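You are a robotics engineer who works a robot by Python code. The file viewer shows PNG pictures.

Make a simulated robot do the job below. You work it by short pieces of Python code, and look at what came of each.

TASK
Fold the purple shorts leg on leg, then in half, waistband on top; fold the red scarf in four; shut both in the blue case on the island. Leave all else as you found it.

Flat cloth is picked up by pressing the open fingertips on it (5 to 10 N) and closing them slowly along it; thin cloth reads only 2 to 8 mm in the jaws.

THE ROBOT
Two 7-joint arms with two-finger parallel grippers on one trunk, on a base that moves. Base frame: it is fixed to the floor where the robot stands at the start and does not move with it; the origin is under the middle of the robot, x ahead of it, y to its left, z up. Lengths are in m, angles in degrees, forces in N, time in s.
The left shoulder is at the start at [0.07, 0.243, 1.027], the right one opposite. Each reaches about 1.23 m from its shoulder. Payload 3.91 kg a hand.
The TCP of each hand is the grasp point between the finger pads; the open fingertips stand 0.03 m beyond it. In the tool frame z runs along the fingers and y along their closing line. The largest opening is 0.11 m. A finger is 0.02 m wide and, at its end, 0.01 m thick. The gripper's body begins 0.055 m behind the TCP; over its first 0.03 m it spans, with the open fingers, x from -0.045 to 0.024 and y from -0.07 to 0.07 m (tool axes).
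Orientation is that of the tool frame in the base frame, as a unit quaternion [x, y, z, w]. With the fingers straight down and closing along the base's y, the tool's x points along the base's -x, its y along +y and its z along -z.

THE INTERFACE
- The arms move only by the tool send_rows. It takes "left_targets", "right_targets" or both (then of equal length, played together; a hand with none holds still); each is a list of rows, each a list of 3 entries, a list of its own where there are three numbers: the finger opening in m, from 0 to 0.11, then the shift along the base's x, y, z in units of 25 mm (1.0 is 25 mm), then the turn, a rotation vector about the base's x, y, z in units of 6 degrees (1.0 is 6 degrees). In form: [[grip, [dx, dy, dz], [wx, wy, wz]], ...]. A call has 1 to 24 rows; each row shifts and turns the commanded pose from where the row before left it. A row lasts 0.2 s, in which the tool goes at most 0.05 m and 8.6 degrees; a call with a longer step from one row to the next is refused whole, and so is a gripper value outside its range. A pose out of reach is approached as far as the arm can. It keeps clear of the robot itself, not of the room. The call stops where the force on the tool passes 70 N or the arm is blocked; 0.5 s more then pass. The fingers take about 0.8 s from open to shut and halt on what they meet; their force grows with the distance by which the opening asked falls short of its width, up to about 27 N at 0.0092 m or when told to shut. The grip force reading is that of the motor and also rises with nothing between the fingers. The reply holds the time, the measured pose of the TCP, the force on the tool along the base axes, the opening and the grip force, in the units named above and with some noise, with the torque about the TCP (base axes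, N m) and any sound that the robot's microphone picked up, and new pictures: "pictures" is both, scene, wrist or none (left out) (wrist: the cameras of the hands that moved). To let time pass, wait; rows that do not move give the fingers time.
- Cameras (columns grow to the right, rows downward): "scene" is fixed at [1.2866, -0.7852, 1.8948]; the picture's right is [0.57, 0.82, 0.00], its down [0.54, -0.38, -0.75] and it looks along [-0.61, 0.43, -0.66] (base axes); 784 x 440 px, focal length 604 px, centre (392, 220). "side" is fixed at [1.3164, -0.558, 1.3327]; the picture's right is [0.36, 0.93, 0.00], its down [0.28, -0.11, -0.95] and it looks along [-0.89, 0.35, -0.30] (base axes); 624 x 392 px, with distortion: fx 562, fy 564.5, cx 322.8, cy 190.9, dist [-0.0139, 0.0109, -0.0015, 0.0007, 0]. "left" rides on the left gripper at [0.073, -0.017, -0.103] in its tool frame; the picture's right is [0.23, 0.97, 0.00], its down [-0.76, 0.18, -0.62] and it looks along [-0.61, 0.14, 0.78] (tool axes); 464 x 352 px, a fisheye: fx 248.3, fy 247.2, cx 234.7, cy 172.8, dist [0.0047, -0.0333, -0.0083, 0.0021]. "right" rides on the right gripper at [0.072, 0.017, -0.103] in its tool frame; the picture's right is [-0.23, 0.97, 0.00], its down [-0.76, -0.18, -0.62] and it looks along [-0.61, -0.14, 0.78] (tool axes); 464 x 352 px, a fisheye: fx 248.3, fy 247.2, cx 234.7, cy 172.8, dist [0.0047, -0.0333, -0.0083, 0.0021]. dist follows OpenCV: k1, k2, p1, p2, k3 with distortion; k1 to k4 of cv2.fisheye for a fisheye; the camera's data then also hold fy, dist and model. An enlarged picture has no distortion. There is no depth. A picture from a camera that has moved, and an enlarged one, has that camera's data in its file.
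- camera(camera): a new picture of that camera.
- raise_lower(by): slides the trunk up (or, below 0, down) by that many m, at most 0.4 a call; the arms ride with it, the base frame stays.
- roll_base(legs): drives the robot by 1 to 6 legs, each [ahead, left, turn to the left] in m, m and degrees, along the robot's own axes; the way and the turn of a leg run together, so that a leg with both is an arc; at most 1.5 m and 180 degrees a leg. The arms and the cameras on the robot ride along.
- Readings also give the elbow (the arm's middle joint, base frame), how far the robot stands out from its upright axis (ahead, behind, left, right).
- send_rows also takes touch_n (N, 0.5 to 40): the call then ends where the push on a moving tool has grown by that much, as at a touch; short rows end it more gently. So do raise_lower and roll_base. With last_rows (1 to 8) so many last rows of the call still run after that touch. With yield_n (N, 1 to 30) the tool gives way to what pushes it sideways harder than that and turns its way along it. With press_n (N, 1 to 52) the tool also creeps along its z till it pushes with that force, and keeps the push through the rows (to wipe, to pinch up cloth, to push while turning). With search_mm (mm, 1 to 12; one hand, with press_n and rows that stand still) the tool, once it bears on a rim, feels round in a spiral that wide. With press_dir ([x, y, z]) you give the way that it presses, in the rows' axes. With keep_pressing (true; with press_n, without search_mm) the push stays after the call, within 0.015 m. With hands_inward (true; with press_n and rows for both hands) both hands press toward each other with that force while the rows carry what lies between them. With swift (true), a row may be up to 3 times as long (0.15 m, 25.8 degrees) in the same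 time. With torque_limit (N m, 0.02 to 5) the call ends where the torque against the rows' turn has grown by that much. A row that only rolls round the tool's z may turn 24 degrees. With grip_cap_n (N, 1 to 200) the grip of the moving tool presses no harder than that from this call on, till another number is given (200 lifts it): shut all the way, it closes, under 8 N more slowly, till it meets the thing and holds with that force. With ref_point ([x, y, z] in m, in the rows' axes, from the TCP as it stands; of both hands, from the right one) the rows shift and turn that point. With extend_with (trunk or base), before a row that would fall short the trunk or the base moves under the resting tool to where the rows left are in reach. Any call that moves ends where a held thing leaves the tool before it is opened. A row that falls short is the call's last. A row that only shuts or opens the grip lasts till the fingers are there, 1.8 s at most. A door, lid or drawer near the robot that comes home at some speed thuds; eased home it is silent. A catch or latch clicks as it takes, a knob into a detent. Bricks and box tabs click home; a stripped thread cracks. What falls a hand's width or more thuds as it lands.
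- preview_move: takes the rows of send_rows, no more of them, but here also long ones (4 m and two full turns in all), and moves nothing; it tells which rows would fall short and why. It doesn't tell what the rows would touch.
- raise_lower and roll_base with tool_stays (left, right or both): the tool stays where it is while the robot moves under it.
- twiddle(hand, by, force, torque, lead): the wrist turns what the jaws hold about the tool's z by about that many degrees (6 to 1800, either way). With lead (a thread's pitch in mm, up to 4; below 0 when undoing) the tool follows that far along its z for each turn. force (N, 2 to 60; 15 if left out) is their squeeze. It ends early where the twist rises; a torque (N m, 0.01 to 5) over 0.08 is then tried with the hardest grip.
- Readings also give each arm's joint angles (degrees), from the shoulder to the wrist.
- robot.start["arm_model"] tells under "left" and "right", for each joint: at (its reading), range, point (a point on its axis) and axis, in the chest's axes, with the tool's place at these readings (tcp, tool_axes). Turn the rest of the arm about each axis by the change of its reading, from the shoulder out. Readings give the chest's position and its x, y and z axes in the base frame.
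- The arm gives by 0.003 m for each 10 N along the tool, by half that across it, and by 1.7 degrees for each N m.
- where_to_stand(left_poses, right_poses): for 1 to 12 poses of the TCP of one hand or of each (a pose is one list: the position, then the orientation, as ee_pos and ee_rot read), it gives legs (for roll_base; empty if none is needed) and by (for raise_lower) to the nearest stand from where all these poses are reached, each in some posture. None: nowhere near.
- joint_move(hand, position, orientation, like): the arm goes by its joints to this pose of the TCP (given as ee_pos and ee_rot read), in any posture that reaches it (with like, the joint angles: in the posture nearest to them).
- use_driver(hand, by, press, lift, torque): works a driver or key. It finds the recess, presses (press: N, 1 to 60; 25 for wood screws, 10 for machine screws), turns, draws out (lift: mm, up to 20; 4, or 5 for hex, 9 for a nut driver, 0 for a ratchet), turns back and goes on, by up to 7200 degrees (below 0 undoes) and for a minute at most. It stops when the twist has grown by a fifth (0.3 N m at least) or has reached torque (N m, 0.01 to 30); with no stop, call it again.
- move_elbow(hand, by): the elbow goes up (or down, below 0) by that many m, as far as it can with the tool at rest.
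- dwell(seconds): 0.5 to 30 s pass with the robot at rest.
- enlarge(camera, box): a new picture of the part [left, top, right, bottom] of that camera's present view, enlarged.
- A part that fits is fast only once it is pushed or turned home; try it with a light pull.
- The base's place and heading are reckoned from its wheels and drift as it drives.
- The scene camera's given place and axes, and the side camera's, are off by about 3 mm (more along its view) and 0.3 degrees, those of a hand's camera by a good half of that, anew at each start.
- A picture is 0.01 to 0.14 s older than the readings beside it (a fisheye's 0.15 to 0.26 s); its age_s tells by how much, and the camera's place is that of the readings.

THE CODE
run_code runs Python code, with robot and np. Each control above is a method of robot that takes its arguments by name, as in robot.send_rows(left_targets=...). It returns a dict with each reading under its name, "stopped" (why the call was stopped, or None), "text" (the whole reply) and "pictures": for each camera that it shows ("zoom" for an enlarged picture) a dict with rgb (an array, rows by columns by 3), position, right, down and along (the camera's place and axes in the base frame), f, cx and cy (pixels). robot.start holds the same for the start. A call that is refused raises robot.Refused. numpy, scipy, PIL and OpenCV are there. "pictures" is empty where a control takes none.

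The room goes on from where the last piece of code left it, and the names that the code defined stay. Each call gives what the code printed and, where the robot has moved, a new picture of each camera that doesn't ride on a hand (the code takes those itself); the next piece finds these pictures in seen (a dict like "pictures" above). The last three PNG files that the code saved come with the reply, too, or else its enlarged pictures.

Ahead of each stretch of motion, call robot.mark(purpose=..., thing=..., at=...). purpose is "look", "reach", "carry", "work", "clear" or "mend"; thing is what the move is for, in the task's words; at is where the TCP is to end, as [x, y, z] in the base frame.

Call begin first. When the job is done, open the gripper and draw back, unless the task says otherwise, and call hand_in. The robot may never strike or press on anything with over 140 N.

Request:
begin()

```text
The code runs in /workdir/runs/start0.
t: 0.0
left_ee_pos: [0.824, -0.0611, 1.189]
left_ee_rot: [-0.001, 1.0, 0.001, 0.0]
left_contact_force: [0.0, 0.0, 0.0]
left_torque: [0.0, 0.0, 0.0]
left_width: 0.11
left_grip_force: 0.0
left_joint angles: [121.4, 14.8, -99.4, 73.4, -60.9, 97.5, -121.8]
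left_elbow: [0.527, 0.345, 1.3]
right_ee_pos: [0.4367, -0.5979, 1.1763]
right_ee_rot: [0.0, 1.0, 0.0, 0.0]
right_contact_force: [0.0, 0.0, 0.0]
right_torque: [0.0, 0.0, 0.0]
right_width: 0.11
right_grip_force: 0.1
right_joint angles: [32.3, 123.7, -12.8, 117.0, 125.7, -96.2, 15.7]
right_elbow: [-0.056, -0.697, 1.294]
trunk travel left (down, up): [-0.472, 0.468]
robot x, y, heading: [0.0008, -0.003, -0.2]
stands out: [0.88, 0.27, 0.43, 0.8]
chest position: [0.0071, -0.004, 1.0265]
chest axes: [[1.0, 0.0002, -0.0069], [-0.0002, 1.0, 0.0039], [0.0069, -0.0039, 1.0]]
at 0 s; pictures: scene, side
```

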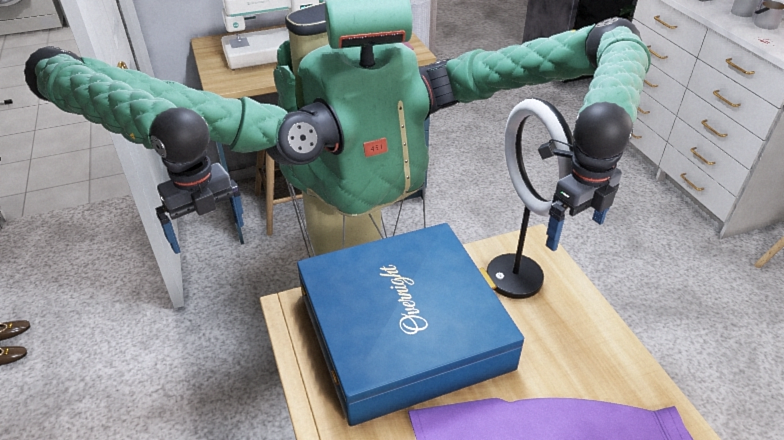

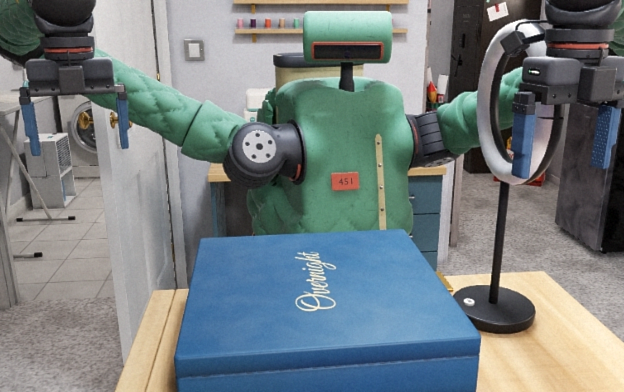

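```python
import cv2, json
from PIL import Image
print(robot.start.keys())
for k,v in robot.start.items():
    if k not in('pictures',): print(k, v)
P={}
for c in ['left','right','scene','side']:
    r=robot.camera(camera=c)
    P[c]=r['pictures'][c]
    print(c,{k:v for k,v in P[c].items() if k!='rgb'})
for c in ['left','right']:
    Image.fromarray(P[c]['rgb']).resize((928,704),Image.LANCZOS).save(c+'.png')
```

```text
dict_keys(['stopped', 'text', 't', 'left_ee_pos', 'left_ee_rot', 'left_contact_force', 'left_torque', 'left_width', 'left_grip_force', 'left_joint angles', 'left_elbow', 'right_ee_pos', 'right_ee_rot', 'right_contact_force', 'right_torque', 'right_width', 'right_grip_force', 'right_joint angles', 'right_elbow', 'trunk travel left (down, up)', 'robot x, y, heading', 'stands out', 'chest position', 'chest axes', 'pictures', 'arm_model'])
stopped None
text t: 0.0
left_ee_pos: [0.824, -0.0611, 1.189]
left_ee_rot: [-0.001, 1.0, 0.001, 0.0]
left_contact_force: [0.0, 0.0, 0.0]
left_torque: [0.0, 0.0, 0.0]
left_width: 0.11
left_grip_force: 0.0
left_joint angles: [121.4, 14.8, -99.4, 73.4, -60.9, 97.5, -121.8]
left_elbow: [0.527, 0.345, 1.3]
right_ee_pos: [0.4367, -0.5979, 1.1763]
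right_ee_rot: [0.0, 1.0, 0.0, 0.0]
right_contact_force: [0.0, 0.0, 0.0]
right_torque: [0.0, 0.0, 0.0]
right_width: 0.11
right_grip_force: 0.1
right_joint angles: [32.3, 123.7, -12.8, 117.0, 125.7, -96.2, 15.7]
right_elbow: [-0.056, -0.697, 1.294]
trunk travel left (down, up): [-0.472, 0.468]
robot x, y, heading: [0.0008, -0.003, -0.2]
stands out: [0.88, 0.27, 0.43, 0.8]
chest position: [0.0071, -0.004, 1.0265]
chest axes: [[1.0, 0.0002, -0.0069], [-0.0002, 1.0, 0.0039], [0.0069, -0.0039, 1.0]]
t 0.0
left_ee_pos [0.824, -0.0611, 1.189]
left_ee_rot [-0.001, 1.0, 0.001, 0.0]
left_contact_force [0.0, 0.0, 0.0]
left_torque [0.0, 0.0, 0.0]
left_width 0.11
left_grip_force 0.0
left_joint angles [121.4, 14.8, -99.4, 73.4, -60.9, 97.5, -121.8]
left_elbow [0.527, 0.345, 1.3]
right_ee_pos [0.4367, -0.5979, 1.1763]
right_ee_rot [0.0, 1.0, 0.0, 0.0]
right_contact_force [0.0, 0.0, 0.0]
right_torque [0.0, 0.0, 0.0]
right_width 0.11
right_grip_force 0.1
right_joint angles [32.3, 123.7, -12.8, 117.0, 125.7, -96.2, 15.7]
right_elbow [-0.056, -0.697, 1.294]
trunk travel left (down, up) [-0.472, 0.468]
robot x, y, heading [0.0008, -0.003, -0.2]
stands out [0.88, 0.27, 0.43, 0.8]
chest position [0.0071, -0.004, 1.0265]
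chest axes [[1.0, 0.0002, -0.0069], [-0.0002, 1.0, 0.0039], [0.0069, -0.0039, 1.0]]
arm_model {'left': {'at': [121.44, 14.76, -99.41, 73.42, -60.91, 97.48, -121.84], 'range': [[-66.0, 170.0], [-23.0, 147.0], [-147.0, 147.0], [2.0, 144.0], [-164.0, 164.0], [-115.0, 115.0], [-172.0, 172.0]], 'point': [[0.0629, 0.1599, 0.0005], [0.0629, 0.2465, 0.0002], [0.1962, 0.2882, 0.0828], [0.5183, 0.35, 0.2754], [0.6277, 0.2349, 0.3164], [0.8049, -0.0507, 0.3648], [0.8056, -0.051, 0.3098]], 'axis': [[0.0, -1.0, 0.0039], [-0.5275, 0.0034, 0.8495], [-0.8215, -0.2567, -0.5091], [0.485, 0.1548, -0.8607], [-0.5217, 0.8411, -0.1428], [0.8491, 0.5282, 0.0086], [-0.014, 0.0063, 0.9999]], 'slides': [False, False, False, False, False, False, False], 'tcp': [0.8075, -0.0519, 0.1748], 'tool_axes': [[-0.9999, -0.0007, -0.014], [-0.0006, 1.0, -0.0063], [0.014, -0.0063, -0.9999]]}, 'right': {'at': [32.3, 123.69, -12.8, 117.0, 125.7, -96.17, 15.66], 'range': [[-66.0, 170.0], [-23.0, 147.0], [-147.0, 147.0], [2.0, 144.0], [-164.0, 164.0], [-115.0, 115.0], [-172.0, 172.0]], 'point': [[0.0629, -0.1518, 0.0018], [0.0629, -0.2385, 0.0021], [0.0143, -0.3731, 0.0784], [-0.065, -0.6919, 0.2702], [0.0933, -0.6785, 0.3109], [0.4178, -0.5873, 0.351], [0.4185, -0.5877, 0.296]], 'axis': [[0.0, -1.0, 0.0039], [-0.8415, -0.0021, -0.5402], [-0.2997, -0.8302, 0.4701], [-0.2518, 0.5441, 0.8003], [0.956, 0.2686, 0.1182], [0.2693, -0.963, 0.0103], [0.0132, -0.007, -0.9999]], 'slides': [False, False, False, False, False, False, False], 'tcp': [0.4203, -0.5887, 0.161], 'tool_axes': [[-0.9999, 0.0006, -0.0132], [0.0007, 1.0, -0.007], [0.0132, -0.007, -0.9999]]}}
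left {'position': array([ 0.752 , -0.0783,  1.2928]), 'right': array([-0.2284,  0.9735,  0.0015]), 'down': array([0.7613, 0.1776, 0.6236]), 'along': array([ 0.6069,  0.1436, -0.7818]), 'f': 248.3, 'cx': 234.7, 'cy': 172.8, 'fy': 247.2, 'dist': array([ 0.0047, -0.0333, -0.0083,  0.0021]), 'model': 'fisheye', 'age_s': 0.16}
right {'position': array([ 0.3642, -0.5805,  1.2801]), 'right': array([2.275e-01, 9.737e-01, 6.000e-04]), 'down': array([ 0.762 , -0.1784,  0.6226]), 'along': array([ 0.6064, -0.1412, -0.7825]), 'f': 248.3, 'cx': 234.7, 'cy': 172.8, 'fy': 247.2, 'dist': array([ 0.0047, -0.0333, -0.0083,  0.0021]), 'model': 'fisheye', 'age_s': 0.207}
scene {'position': array([ 1.2866, -0.7852,  1.8948]), 'right': array([0.5733, 0.8193, 0.    ]), 'down': array([ 0.544 , -0.3807, -0.7477]), 'along': array([-0.6126,  0.4287, -0.664 ]), 'f': 604.4, 'cx': 392.0, 'cy': 220.0, 'age_s': 0.077}
side {'position': array([ 1.3164, -0.558 ,  1.3327]), 'right': array([0.363 , 0.9318, 0.    ]), 'down': array([ 0.2778, -0.1082, -0.9545]), 'along': array([-0.8894,  0.3464, -0.2982]), 'f': 562.0, 'cx': 322.8, 'cy': 190.9, 'fy': 564.5, 'dist': array([-0.0139,  0.0109, -0.0015,  0.0007,  0.    ]), 'model': 'radial', 'age_s': 0.094}
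at 0 s; pictures: left.png, right.png
```

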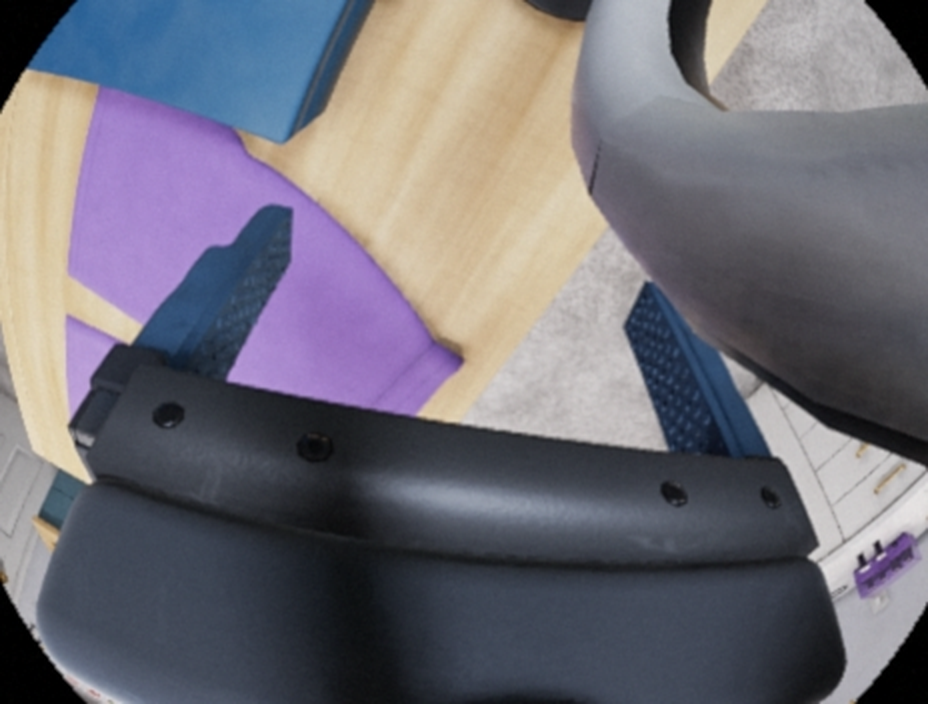

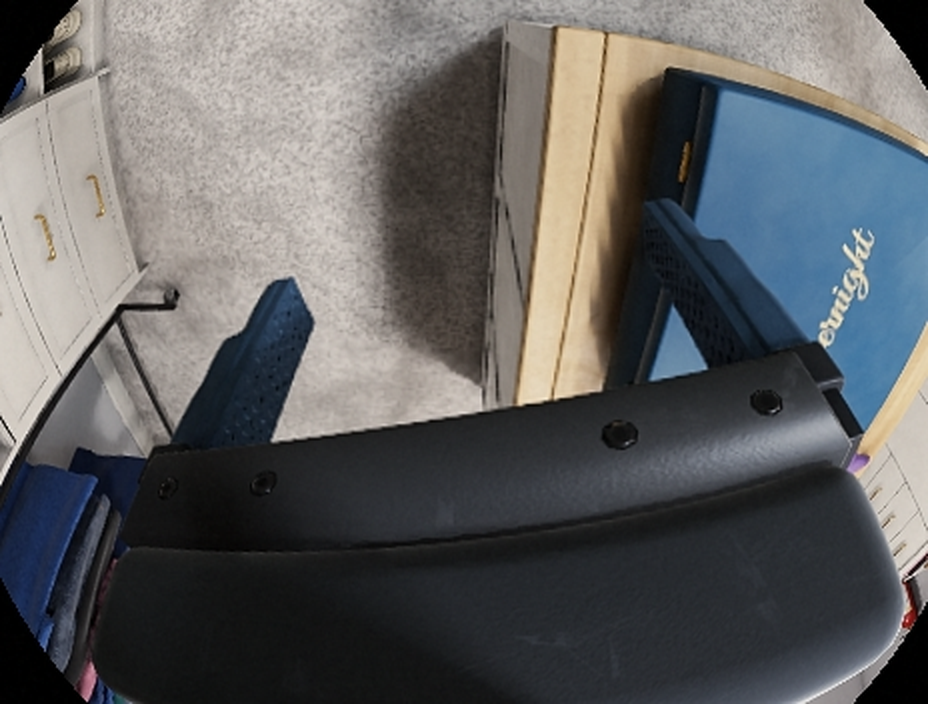

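```python
def save(p,name,scale=1):
    im=Image.fromarray(p['rgb'])
    if scale!=1: im=im.resize((int(im.width*scale),int(im.height*scale)),Image.LANCZOS)
    im.save(name)
def ray(p,u,v):
    f=p['f'];fy=p.get('fy',f)
    x=(u-p['cx'])/f;y=(v-p['cy'])/fy
    m=p.get('model')
    if m=='fisheye':
        k=p['dist'];td=np.hypot(x,y);t=td
        for _ in range(20):
            t=t-(t*(1+k[0]*t**2+k[1]*t**4+k[2]*t**6+k[3]*t**8)-td)/(1+3*k[0]*t**2+5*k[1]*t**4+7*k[2]*t**6+9*k[3]*t**8)
        s=np.sin(t)/max(td,1e-9)
        d=np.array([x*s,y*s,np.cos(t)])
    elif m=='radial':
        q=cv2.undistortPoints(np.array([[[u,v]]],float),np.array([[f,0,p['cx']],[0,fy,p['cy']],[0,0,1]]),np.array(p['dist']))[0,0]
        d=np.array([q[0],q[1],1])
    else: d=np.array([x,y,1])
    d=d[0]*np.array(p['right'])+d[1]*np.array(p['down'])+d[2]*np.array(p['along'])
    return d/np.linalg.norm(d)
def onz(p,u,v,z):
    d=ray(p,u,v);o=np.array(p['position']);return o+d*(z-o[2])/d[2]
def proj(p,X):
    X=np.asarray(X,float);q=X-np.array(p['position'])
    a=q@np.array(p['right']);b=q@np.array(p['down']);c=q@np.array(p['along'])
    f=p['f'];fy=p.get('fy',f);m=p.get('model')
    if m=='fisheye':
        k=p['dist'];r=np.hypot(a,b);t=np.arctan2(r,c)
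        td=t*(1+k[0]*t**2+k[1]*t**4+k[2]*t**6+k[3]*t**8)
        td=np.where(t>1.45,99,td)
        x=a/np.maximum(r,1e-9)*td;y=b/np.maximum(r,1e-9)*td
    else:
        x=a/c;y=b/c
        if m=='radial':
            k1,k2,p1,p2,k3=p['dist'];r2=x*x+y*y;s=1+k1*r2+k2*r2**2+k3*r2**3
            x,y=x*s+2*p1*x*y+p2*(r2+2*x*x),y*s+p1*(r2+2*y*y)+2*p2*x*y
    return np.stack([x*f+p['cx'],y*fy+p['cy']],-1)
def tri(*obs):
    A=np.zeros((3,3));b=np.zeros(3);R=[]
    for p,u,v in obs:
        d=ray(p,u,v);o=np.array(p['position']);M=np.eye(3)-np.outer(d,d);A+=M;b+=M@o;R.append((M,o))
    X=np.linalg.solve(A,b)
    return X.round(4),[round(float(np.linalg.norm(M@(X-o))),4) for M,o in R]
def zoom(c,box,name=None):
    r=robot.enlarge(camera=c,box=box);p=r['pictures']['zoom']
    if name: save(p,name)
    return p
Z1=zoom('scene',[240,200,600,440],'z1.png')
Z2=zoom('side',[110,200,624,392],'z2.png')
Z3=zoom('right',[230,0,464,220],'z3.png')
for z in (Z1,Z2,Z3): print(z['rgb'].shape,{k:v for k,v in z.items() if k!='rgb'})
```

```text
(440, 784, 3) {'position': array([ 1.2866, -0.7852,  1.8948]), 'right': array([0.5733, 0.8193, 0.    ]), 'down': array([ 0.544 , -0.3807, -0.7477]), 'along': array([-0.6126,  0.4287, -0.664 ]), 'f': 1108.1, 'cx': 340.7, 'cy': 36.7, 'age_s': 0.077}
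(388, 624, 3) {'position': array([ 1.3164, -0.558 ,  1.3327]), 'right': array([0.363 , 0.9318, 0.    ]), 'down': array([ 0.2778, -0.1082, -0.9545]), 'along': array([-0.8894,  0.3464, -0.2982]), 'f': 679.5, 'cx': 258.4, 'cy': 143.6, 'age_s': 0.094}
(464, 464, 3) {'position': array([ 0.3642, -0.5805,  1.2801]), 'right': array([2.275e-01, 9.737e-01, 6.000e-04]), 'down': array([ 0.762 , -0.1784,  0.6226]), 'along': array([ 0.6064, -0.1412, -0.7825]), 'f': 190.0, 'cx': 56.3, 'cy': 407.3, 'age_s': 0.207}
at 0 s; pictures: z1.png, z2.png, z3.png
```

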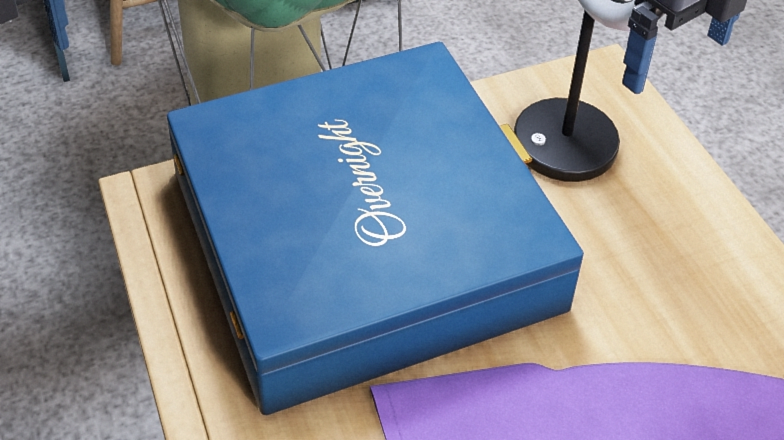

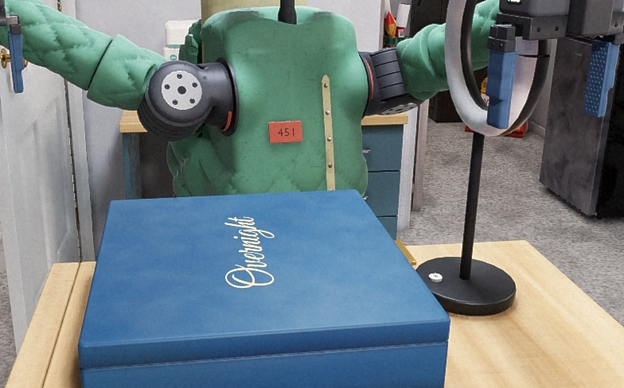

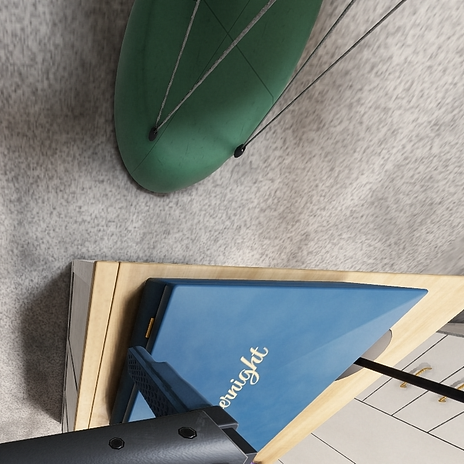

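```python
print('lid near-right',tri((Z1,168,113),(Z2,110,201)))
print('lid near-left',tri((Z1,441,42),(Z2,356,190)))
print('lid far-left',tri((Z1,583,252),(Z2,449,320)))
print('lid far-right',tri((Z1,257,360),(Z2,79,345)))
print('table near-right',tri((Z1,99,178),(Z2,53,263)))
print('table near-left',tri((Z1,618,44),(Z2,525,240)))
print('ring btn',tri((Z1,538,138),(Z2,435,277)))
Z4=zoom('scene',[460,240,560,320],'z1.png')
Z5=zoom('side',[420,250,540,340],'z2.png')
Z6=zoom('scene',[400,330,784,440],'z3.png')
```

```text
lid near-right (array([ 0.4371, -0.4337,  0.9802]), [0.0002, 0.0002])
lid near-left (array([ 0.5216, -0.0986,  0.9798]), [0.0001, 0.0001])
lid far-left (array([ 0.8556, -0.1835,  0.9811]), [0.001, 0.001])
lid far-right (array([ 0.7707, -0.5183,  0.9807]), [0.0018, 0.0018])
table near-right (array([ 0.3922, -0.5146,  0.8791]), [0.0011, 0.0011])
table near-left (array([0.5813, 0.1682, 0.8823]), [0.0019, 0.0019])
ring btn (array([ 0.6634, -0.0565,  0.9046]), [0.001, 0.001])
at 0 s; pictures: z1.png, z2.png, z3.png
```

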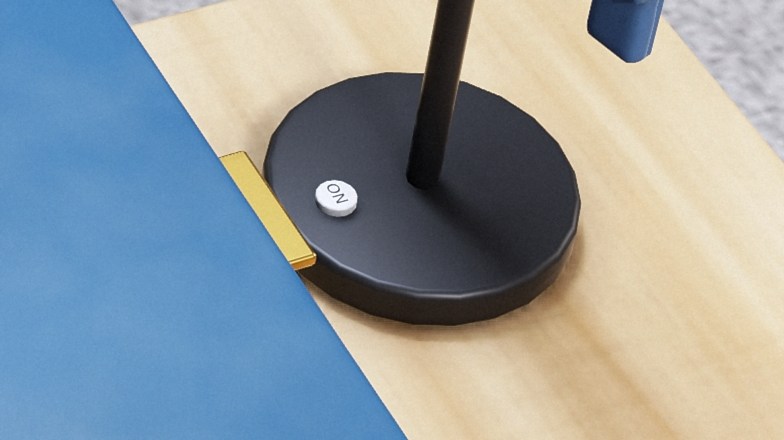

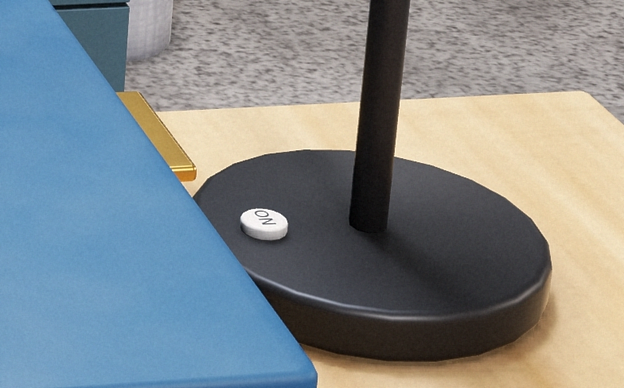

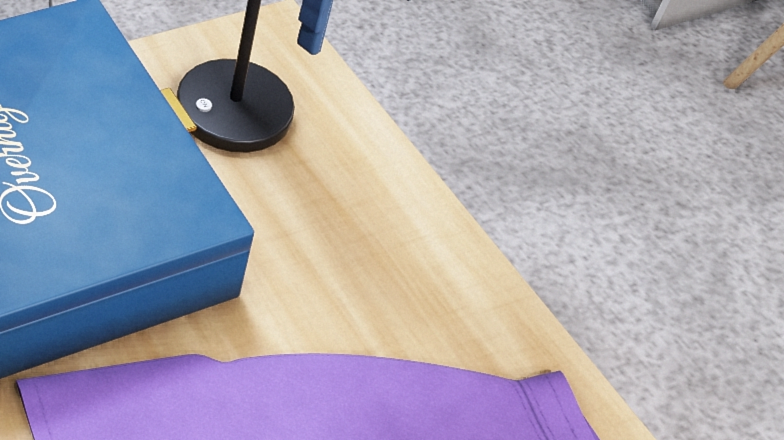

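```python
def ortho(p,z,xr,yr,res=0.002,grid=0.1,name=None):
    # image: up = +x, left=+y
    xs=np.arange(xr[1],xr[0],-res);ys=np.arange(yr[1],yr[0],-res)
    X,Y=np.meshgrid(xs,ys,indexing='ij')
    W=np.stack([X,Y,np.full_like(X,z)],-1)
    uv=proj(p,W).astype(np.float32)
    front=((W-np.array(p['position']))@np.array(p['along']))>(0 if p.get('model')!='fisheye' else -1)
    uv[~front]=-99
    im=cv2.remap(p['rgb'],uv[...,0],uv[...,1],cv2.INTER_CUBIC,borderValue=(0,0,0))
    if grid:
        for gx in np.arange(np.ceil(xr[0]/grid)*grid,xr[1],grid):
            r=int(round((xr[1]-gx)/res));ov=im.copy();cv2.line(ov,(0,r),(im.shape[1],r),(255,255,0),1);im=cv2.addWeighted(im,0.7,ov,0.3,0);cv2.putText(im,'%.2f'%gx,(2,r-2),0,0.4,(255,0,0),1)
        for gy in np.arange(np.ceil(yr[0]/grid)*grid,yr[1],grid):
            c=int(round((yr[1]-gy)/res));ov=im.copy();cv2.line(ov,(c,0),(c,im.shape[0]),(255,255,0),1);im=cv2.addWeighted(im,0.7,ov,0.3,0);cv2.putText(im,'%.2f'%gy,(c+2,12),0,0.4,(255,0,0),1)
    if name: Image.fromarray(im).save(name)
    return im
a=ortho(P['scene'],0.88,(0.2,1.8),(-1.1,0.4),0.0025)
b=ortho(P['left'],0.88,(0.2,1.8),(-1.1,0.4),0.0025)
Image.fromarray(np.hstack([a,b])).save('o1.png')
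a=ortho(P['scene'],0.0,(-1.5,2.5),(-2,2.5),0.007,0.5)
b=ortho(P['right'],0.0,(-1.5,2.5),(-2,2.5),0.007,0.5)
Image.fromarray(np.hstack([a,b])).save('o2.png')
b=ortho(P['left'],0.0,(-1.5,3.5),(-2,2.5),0.007,0.5,'o3.png')
```

```text
at 0 s; pictures: o1.png, o2.png, o3.png
```

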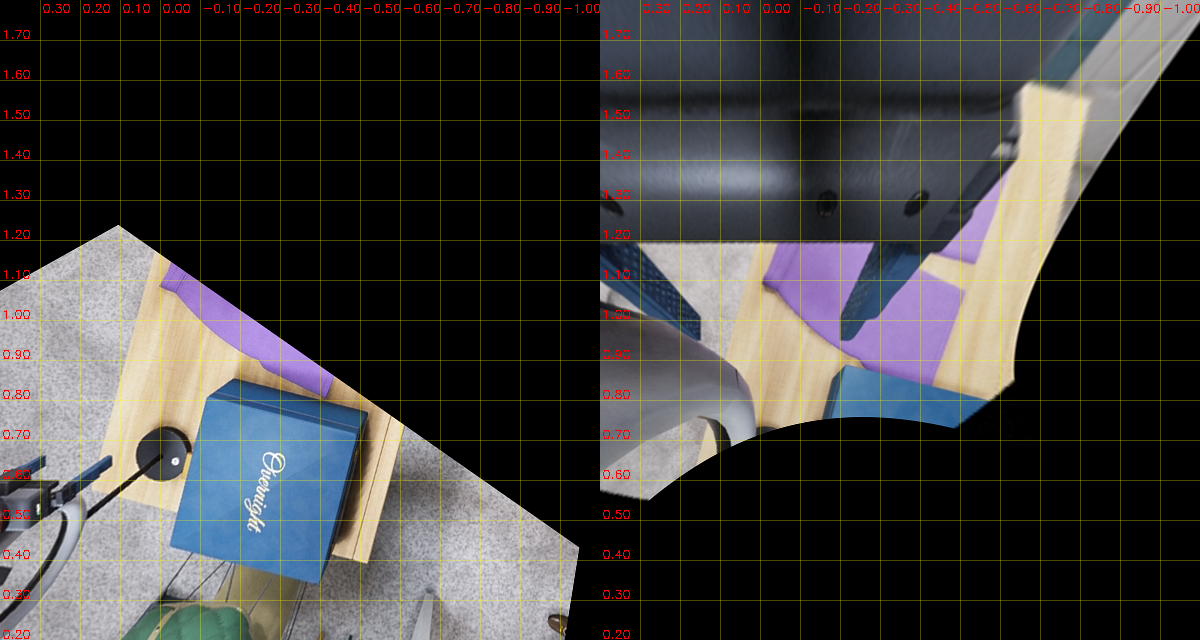

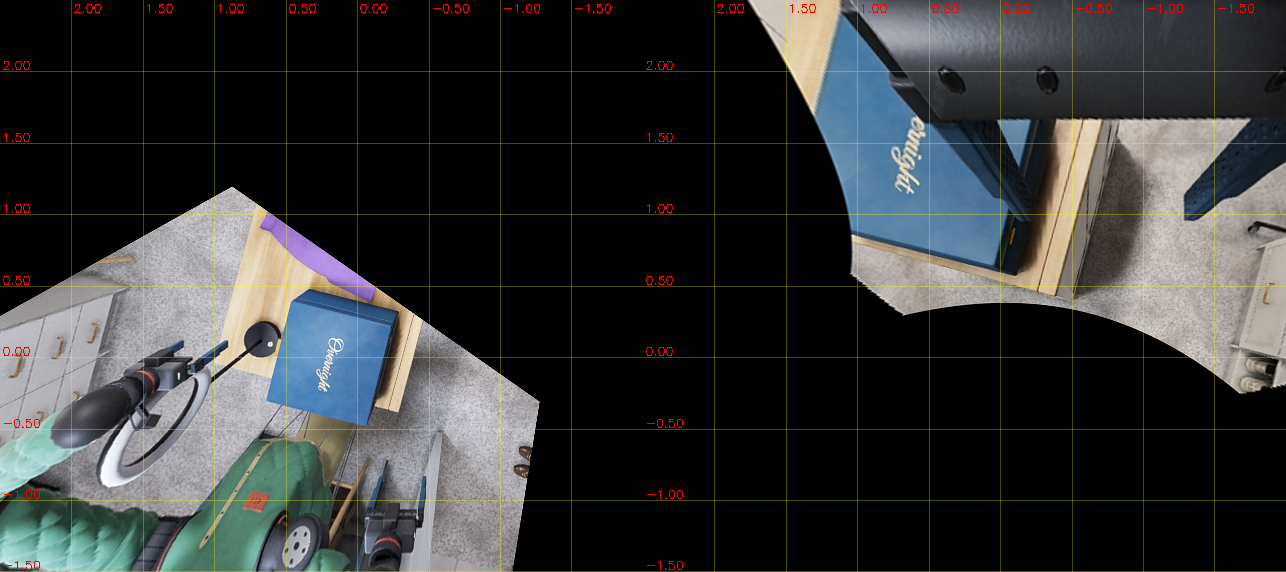

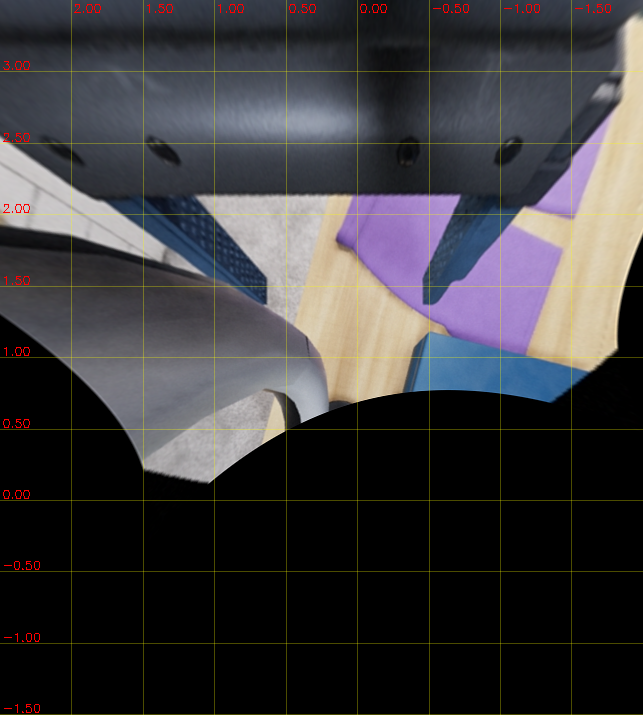

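```python
for i,(c,b) in enumerate([('right',[0,120,130,352]),('right',[380,170,464,340]),('left',[0,150,110,352])]):
    z=zoom(c,b,'z%d.png'%(i+1)); print({k:v for k,v in z.items() if k!='rgb'})
```

```text
{'position': array([ 0.3642, -0.5805,  1.2801]), 'right': array([2.275e-01, 9.737e-01, 6.000e-04]), 'down': array([ 0.762 , -0.1784,  0.6226]), 'along': array([ 0.6064, -0.1412, -0.7825]), 'f': 186.2, 'cx': 399.2, 'cy': 64.4, 'age_s': 0.207}
{'position': array([ 0.3642, -0.5805,  1.2801]), 'right': array([2.275e-01, 9.737e-01, 6.000e-04]), 'down': array([ 0.762 , -0.1784,  0.6226]), 'along': array([ 0.6064, -0.1412, -0.7825]), 'f': 214.7, 'cx': 3.5, 'cy': 3.5, 'age_s': 0.207}
{'position': array([ 0.752 , -0.0783,  1.2928]), 'right': array([-0.2284,  0.9735,  0.0015]), 'down': array([0.7613, 0.1776, 0.6236]), 'along': array([ 0.6069,  0.1436, -0.7818]), 'f': 202.6, 'cx': 434.4, 'cy': 29.2, 'age_s': 0.16}
at 0 s; pictures: z1.png, z2.png, z3.png
```

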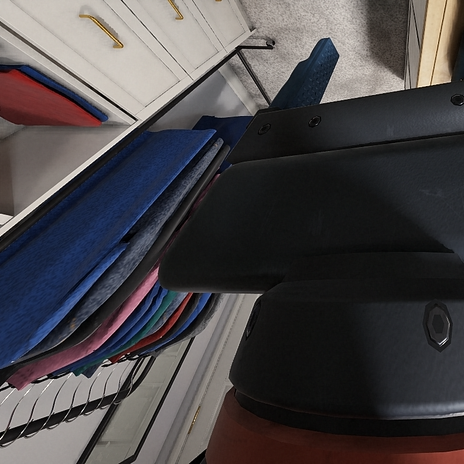

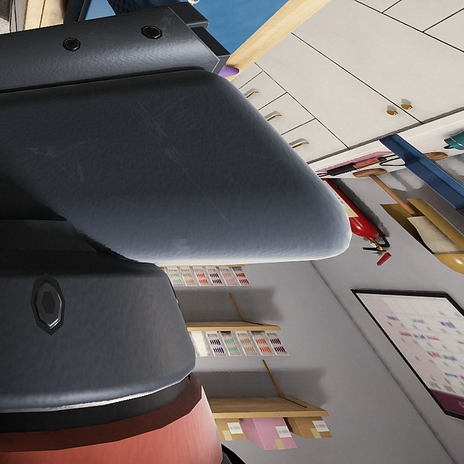

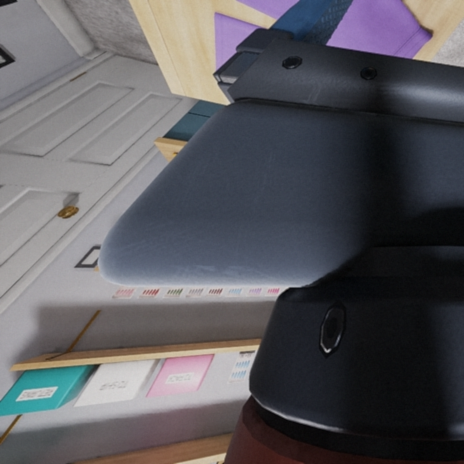

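```python
for i,(c,b) in enumerate([('side',[400,0,624,280]),('side',[0,0,312,310]),('scene',[560,0,784,280])]):
    z=zoom(c,b,'z%d.png'%(i+1))
```

```text
at 0 s; pictures: z1.png, z2.png, z3.png
```

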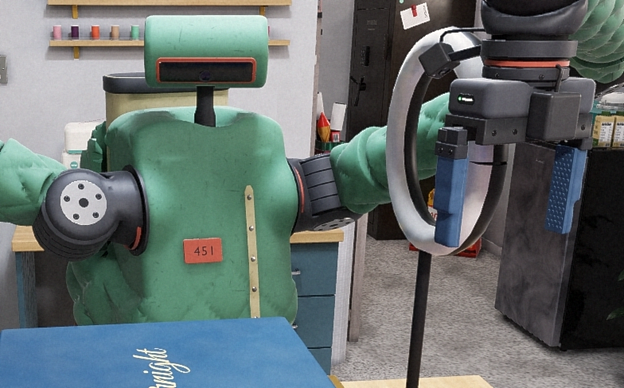

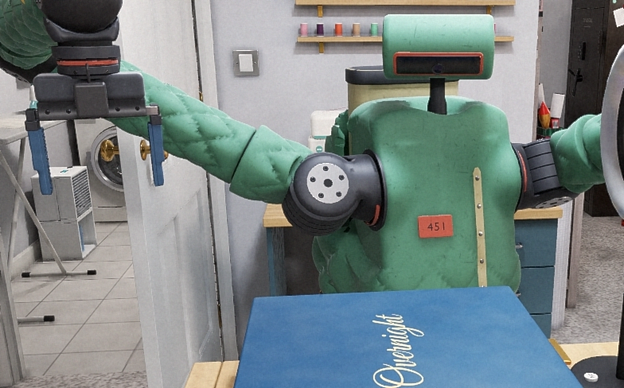

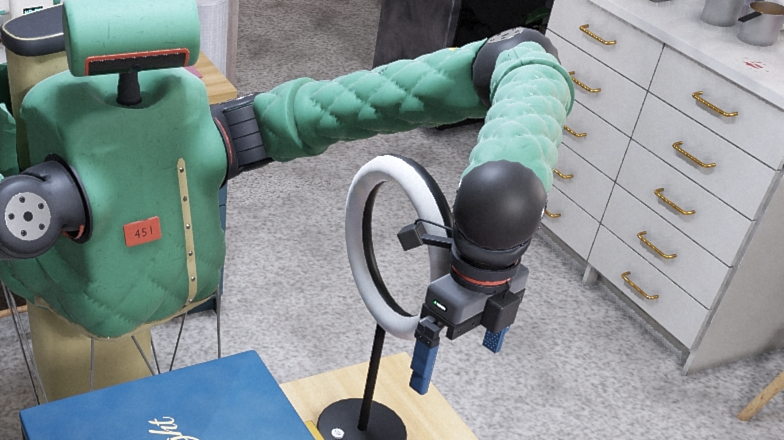

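```python
print('tab far outer top',tri((Z4,315,256),(Z5,195,168)))
print('tab near outer top',tri((Z4,244,152),(Z5,139,92)))
print('tab far outer bottom',tri((Z4,315,264),(Z5,196,179)))
print('stem foot',tri((Z4,422,180),(Z5,368,225)))
ZA=zoom('scene',[480,80,660,260],'z1.png')
ZB=zoom('side',[450,0,624,220],'z2.png')
ZC=zoom('scene',[280,250,400,440],'z3.png')
```

```text
tab far outer top (array([ 0.723 , -0.1309,  0.9686]), [0.0007, 0.0007])
tab near outer top (array([ 0.667 , -0.1165,  0.9682]), [0.0005, 0.0005])
tab far outer bottom (array([ 0.7238, -0.131 ,  0.965 ]), [0.0005, 0.0005])
stem foot (array([ 0.6769, -0.0205,  0.9028]), [0.0008, 0.0008])
at 0 s; pictures: z1.png, z2.png, z3.png
```

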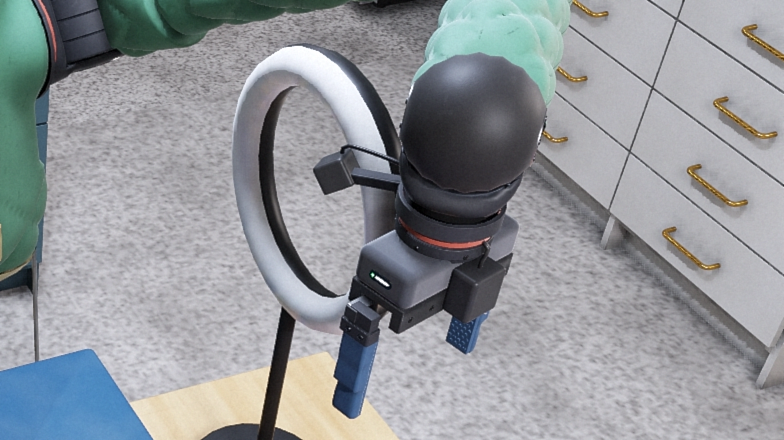

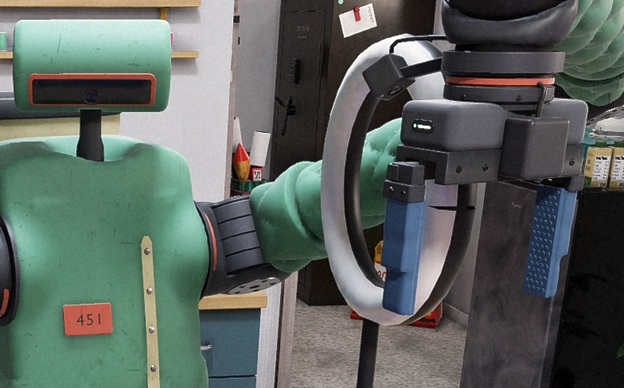

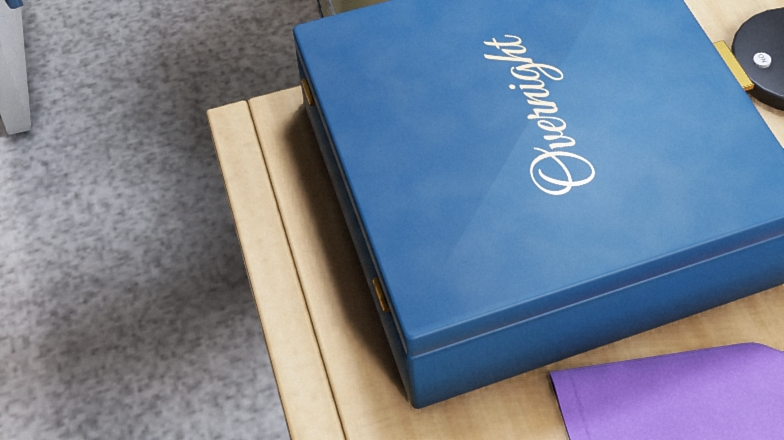

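```python
def draw(p,polys,name=None,col=(255,0,0),scale=1):
    im=np.ascontiguousarray(p['rgb'].copy())
    if scale!=1: im=cv2.resize(im,None,fx=scale,fy=scale,interpolation=cv2.INTER_CUBIC)
    for pl in polys:
        pl=np.array(pl,float)
        if len(pl)>1:
            pl=np.vstack([np.linspace(pl[i],pl[i+1],8) for i in range(len(pl)-1)])
        uv=(proj(p,pl)+0.5)*scale-0.5
        uv=uv[np.all(np.abs(uv)<5000,axis=1)]
        if len(uv)==1: cv2.circle(im,tuple(int(t) for t in uv[0].round()),3,col,1)
        elif len(uv): cv2.polylines(im,[uv.round().astype(np.int32)],False,col,1)
    if name: Image.fromarray(im).save(name)
    return im
def ring(zc,R,yaw,off=0):
    t=np.linspace(0,2*np.pi,40);a=np.radians(yaw)
    e=np.array([np.cos(a),np.sin(a),0]);n=np.array([-np.sin(a),np.cos(a),0])
    return np.array([0.677,-0.0205,zc])+off*n+R*(np.outer(np.cos(t),e)+np.outer(np.sin(t),[0,0,1]))
print(tri((ZA,300,46),(ZB,400,35)), tri((ZA,288,312),(ZB,372,322)))
rr=[ring(1.222,0.113,-5,-0.012),ring(1.222,0.113,-5,0.012)]
a=draw(ZA,rr,'z1.png');b=draw(ZB,rr,'z2.png')
print('hinge near',tri((ZC,308,93),(P['right'],685/2,162/2)))
print('hinge far z .957',onz(ZC,380,295,0.957), onz(ZC,308,93,0.957))
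print('case bottom far-right',onz(ZC,416,408,0.88), 'far-left',onz(Z1,571,311,0.88))
```

```text
(array([6.3430e-01, 7.0000e-04, 1.3225e+00]), [0.0105, 0.0105]) (array([ 0.6792, -0.0238,  1.099 ]), [0.0007, 0.0007])
hinge near (array([ 0.4901, -0.4514,  0.9505]), [0.0006, 0.0006])
hinge far z .957 [ 0.71305022 -0.50990447  0.957     ] [ 0.49573693 -0.45435851  0.957     ]
case bottom far-right [ 0.7714881  -0.51753332  0.88      ] far-left [ 0.85778958 -0.18195259  0.88      ]
at 0 s; pictures: z1.png, z2.png
```

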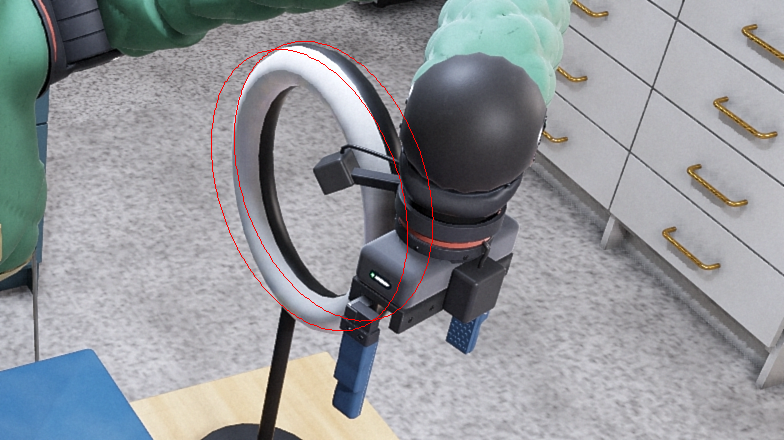

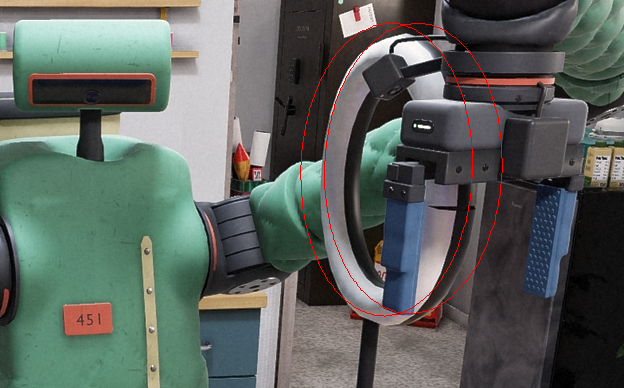

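```python
from scipy.spatial.transform import Rotation as Rot, Slerp
S=dict(robot.start)
def upd(r,show=True,hands=('left','right')):
    global S
    S={**S,**{k:v for k,v in r.items() if k!='pictures'}}
    if show:
        print('t',r.get('t'),'stopped:',r.get('stopped'))
        for h in hands:
            if h+'_ee_pos' in r: print(' ',h,r[h+'_ee_pos'],r[h+'_ee_rot'],'F',r[h+'_contact_force'],'w',r[h+'_width'],'g',r[h+'_grip_force'],'elb',r[h+'_elbow'],'q',r[h+'_joint angles'])
        known=('t:','left_','right_','trunk travel','robot x','stands out','chest ')
        for l in r['text'].split('\n'):
            if not l.startswith(known): print('  >',l)
    return r
robot.mark(purpose='look',thing='red scarf',at=[0.824,-0.061,1.44])
r=upd(robot.raise_lower(by=0.25,tool_stays='right'))
print(r['text'])
def cam(c,name=None,scale=2):
    p=robot.camera(camera=c)['pictures'][c]
    if name: save(p,name,scale)
    return p
L1=cam('left','z1.png')
ortho(L1,0.88,(0.2,1.8),(-1.1,0.4),0.0025,name='o1.png');
```

```text
t 4.3 stopped: None
  left [0.8243, -0.0614, 1.4382] [-0.001, 1.0, 0.001, -0.001] F [0.2, 0.0, -0.2] w 0.11 g 0.0 elb [0.527, 0.347, 1.55] q [121.4, 14.9, -99.3, 73.8, -60.9, 97.5, -121.6]
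  right [0.4364, -0.5979, 1.1755] [0.0, 1.0, 0.001, -0.001] F [-0.2, -0.2, 0.2] w 0.11 g 0.0 elb [-0.04, -0.729, 1.489] q [34.5, 118.4, -38.5, 129.9, 107.6, -74.8, 20.6]
t: 4.3
left_ee_pos: [0.8243, -0.0614, 1.4382]
left_ee_rot: [-0.001, 1.0, 0.001, -0.001]
left_contact_force: [0.2, 0.0, -0.2]
left_torque: [0.0, 0.03, 0.0]
left_width: 0.11
left_grip_force: 0.0
left_joint angles: [121.4, 14.9, -99.3, 73.8, -60.9, 97.5, -121.6]
left_elbow: [0.527, 0.347, 1.55]
right_ee_pos: [0.4364, -0.5979, 1.1755]
right_ee_rot: [0.0, 1.0, 0.001, -0.001]
right_contact_force: [-0.2, -0.2, 0.2]
right_torque: [0.03, -0.02, 0.0]
right_width: 0.11
right_grip_force: 0.0
right_joint angles: [34.5, 118.4, -38.5, 129.9, 107.6, -74.8, 20.6]
right_elbow: [-0.04, -0.729, 1.489]
trunk travel left (down, up): [-0.722, 0.218]
robot x, y, heading: [0.0008, -0.003, -0.2]
stands out: [0.88, 0.27, 0.43, 0.83]
chest position: [0.009, -0.0052, 1.2768]
chest axes: [[1.0, 0.0002, -0.007], [-0.0002, 1.0, 0.0041], [0.007, -0.0041, 1.0]]
at 4 s; pictures: scene, side, z1.png, o1.png
```

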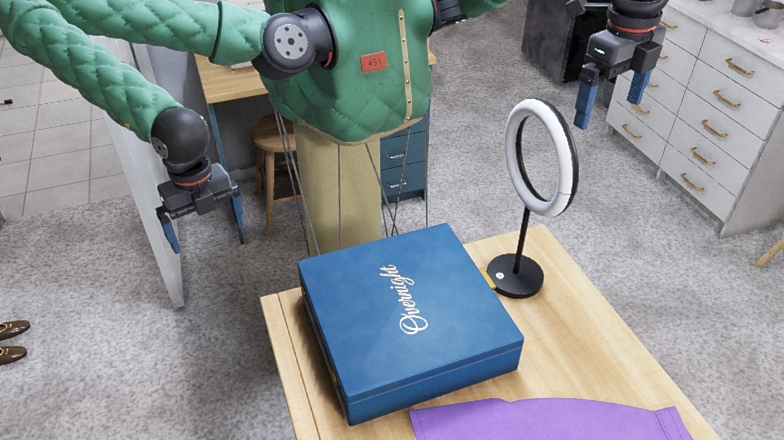

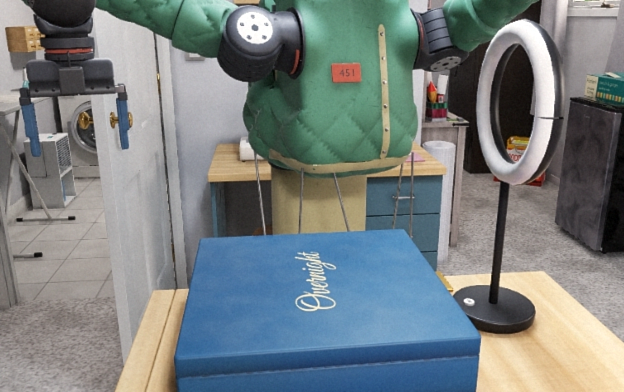

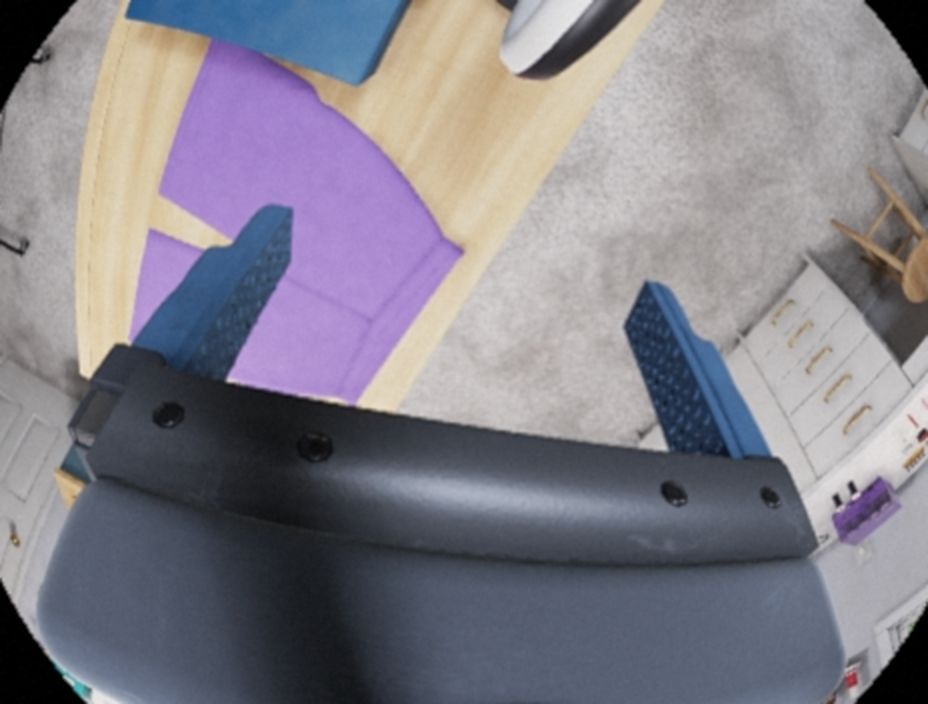

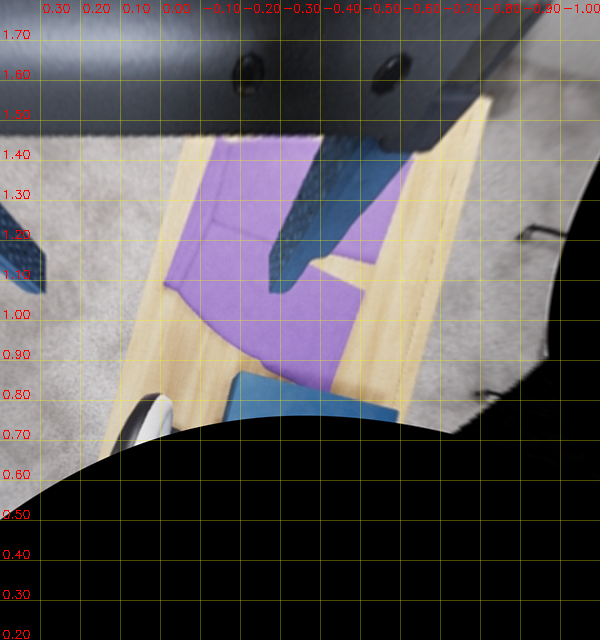

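```python
def pos(h): return np.array(S[h+'_ee_pos'],float)
def rot(h): return Rot.from_quat(S[h+'_ee_rot'])
DOWN=Rot.from_quat([0,1,0,0])
def Rz(a): return Rot.from_euler('z',a,degrees=True)
def RV(ax,a):
    ax=np.array(ax,float);return Rot.from_rotvec(ax/np.linalg.norm(ax)*np.radians(a))
def down(yaw): return Rz(yaw)*DOWN   # camera sits behind, looks toward heading yaw
GR={'left':0.11,'right':0.11}
def rows_from(p0,r0,poses):
    rows=[]
    for p,r,g in poses:
        d=(np.array(p)-p0)/0.025; w=np.degrees((r*r0.inv()).as_rotvec())/6
        rows.append([round(float(g),4),[round(float(x),4) for x in d],[round(float(x),4) for x in w]])
        p0=np.array(p,float);r0=r
    return rows
def dense(h,wps,smooth=True,start=None):
    # wps: list of (pos,rot,grip); rounded polyline, densely sampled
    pts=[start or (pos(h),rot(h),GR[h])]+[(np.array(p,float),r,g) for p,r,g in wps]
    Pp=[];Q=[];G=[]
    for (p0,r0,g0),(p1,r1,g1) in zip(pts[:-1],pts[1:]):
        L=max(np.linalg.norm(p1-p0)/0.05,np.degrees((r1*r0.inv()).magnitude())/8.6,0.05)
        n=max(int(L*20),2);sl=Slerp([0,1],Rot.concatenate([r0,r1]))
        for t in np.arange(n)/n:
            Pp.append(p0+(p1-p0)*t);Q.append(sl(t).as_quat());G.append(g0+(g1-g0)*t)
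    Pp.append(pts[-1][0]);Q.append(pts[-1][1].as_quat());G.append(pts[-1][2])
    Pp=np.array(Pp);Q=np.array(Q);G=np.array(G)
    for i in range(1,len(Q)):
        if Q[i]@Q[i-1]<0: Q[i]*=-1
    if smooth and len(pts)>2:
        k=int(smooth*16) if smooth is not True else 16
        k=min(k,len(Pp)-1)
        def sm(A):
            B=np.vstack([2*A[0]-A[k:0:-1],A,2*A[-1]-A[-2:-k-2:-1]])
            w=np.ones(2*k+1)/(2*k+1)
            return np.stack([np.convolve(B[:,j],w,'valid') for j in range(A.shape[1])],1)
        Pp=sm(Pp);Q=sm(Q)
    return Pp,Rot.from_quat(Q),G
def cost(D):
    Pp,R,G=D
    c=np.maximum(np.linalg.norm(np.diff(Pp,axis=0),axis=1)/0.05,np.degrees((R[1:]*R[:-1].inv()).magnitude())/8.6)+1e-6
    return np.concatenate([[0],np.cumsum(c)])
def ease(n):
    v=np.ones(n)
    if n>=5: v[0]=v[-1]=0.4;v[1]=v[-2]=0.8
    elif n>=3: v[0]=v[-1]=0.6
    return np.cumsum(v)/v.sum()
def sample(D,n):
    Pp,R,G=D;c=cost(D);s=ease(n)*c[-1];s[-1]=c[-1];sl=Slerp(c,R)
    return [(np.array([np.interp(t,c,Pp[:,j]) for j in range(3)]),sl(t),np.interp(t,c,G)) for t in s]
def plan(left=None,right=None,speed=0.9,n=None,smooth=True):
    D={h:dense(h,w,smooth) for h,w in(('left',left),('right',right)) if w}
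    if n is None:
        c=max(cost(d)[-1] for d in D.values());n=1
        while np.diff(np.concatenate([[0],ease(n)])).max()*c>speed: n+=1
    return {h:sample(d,n) for h,d in D.items()}
def torows(PL): return {h+'_targets':rows_from(pos(h),rot(h),ps) for h,ps in PL.items()}
def prev(PL):
    R=torows(PL);n=len(next(iter(R.values())))
    if n>24:
        idx=np.linspace(0,n-1,24).round().astype(int);R=torows({h:[ps[i] for i in idx] for h,ps in PL.items()})
    r=robot.preview_move(**R);print('n',n,r['text'][:900]);return r
def run(PL,show=True,**kw):
    R=torows(PL);n=len(next(iter(R.values())))
    k=int(np.ceil(n/24));b=np.linspace(0,n,k+1).round().astype(int)
    for i in range(k):
        r=robot.send_rows(**{h:v[b[i]:b[i+1]] for h,v in R.items()},**kw)
        upd(r,show and (i==k-1 or bool(r['stopped'])),tuple(PL))
        for h in PL: GR[h]=PL[h][b[i+1]-1][2]
        if r['stopped']: break
    return r
CA=np.array([0.9692,-0.2463,0]);CN=np.array([0.2463,0.9692,0]);UP=np.array([0,0,1.])
CYAW=np.degrees(np.arctan2(CA[1],CA[0]))
face=np.array([0.6886,-0.141,0])
tabp=face+0.012*CN
Rt=down(CYAW+90)
Ll=Rz(-20)*RV([0,-1,0],30)*DOWN
PL=plan(left=[([0.66,0.20,1.50],Ll,0.11)],right=[(tabp-0.10*CN-0.03*CA+UP*1.10,Rt,0.09),(tabp+UP*1.045,Rt,0.09)])
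prev(PL)
```

```text
n 14 every row is in reach
at 4 s; pictures: scene, side
```

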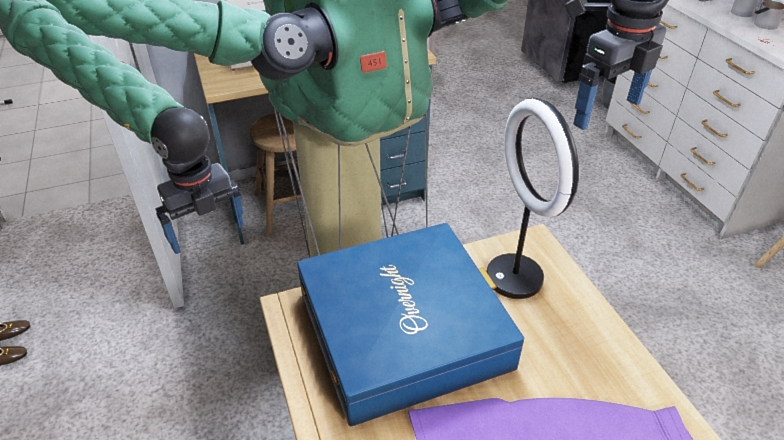

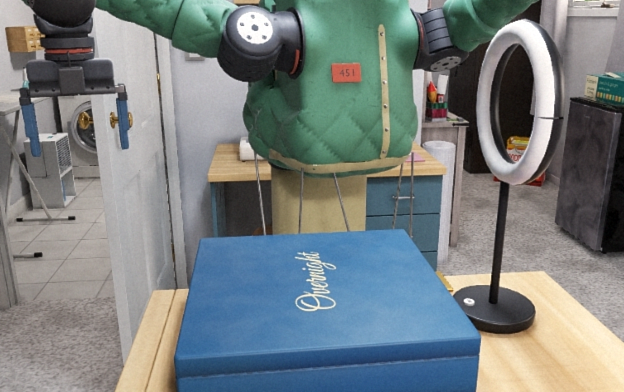

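```python
robot.mark(purpose='reach',thing='blue case lid tab',at=list(tabp+UP*1.045))
r=run(PL)
L2=cam('left','z1.png');R2=cam('right','z2.png')
ortho(L2,0.88,(0.6,2.6),(-1.4,0.6),0.003,0.2,name='o1.png');
```

```text
t 9.2 stopped: None
  left [0.6583, 0.2016, 1.5028] [0.169, 0.951, -0.046, 0.256] F [1.4, 0.8, -0.2] w 0.11 g 0.0 elb [0.337, 0.654, 1.509] q [131.2, 53.3, -92.5, 114.6, -75.6, 84.8, -136.1]
  right [0.6904, -0.1284, 1.0468] [-0.612, 0.791, 0.0, 0.003] F [0.1, -0.2, 0.2] w 0.09 g 0.0 elb [0.476, -0.577, 1.145] q [70.2, 41.8, -69.8, 115.3, 78.8, -101.7, -5.8]
  > left joints allow a turn about the tool's z of: [30.0, -320.0]
  > right joints allow a turn about the tool's z of: [180.0, -160.0]
at 9 s; pictures: scene, side, z1.png, z2.png, o1.png
```

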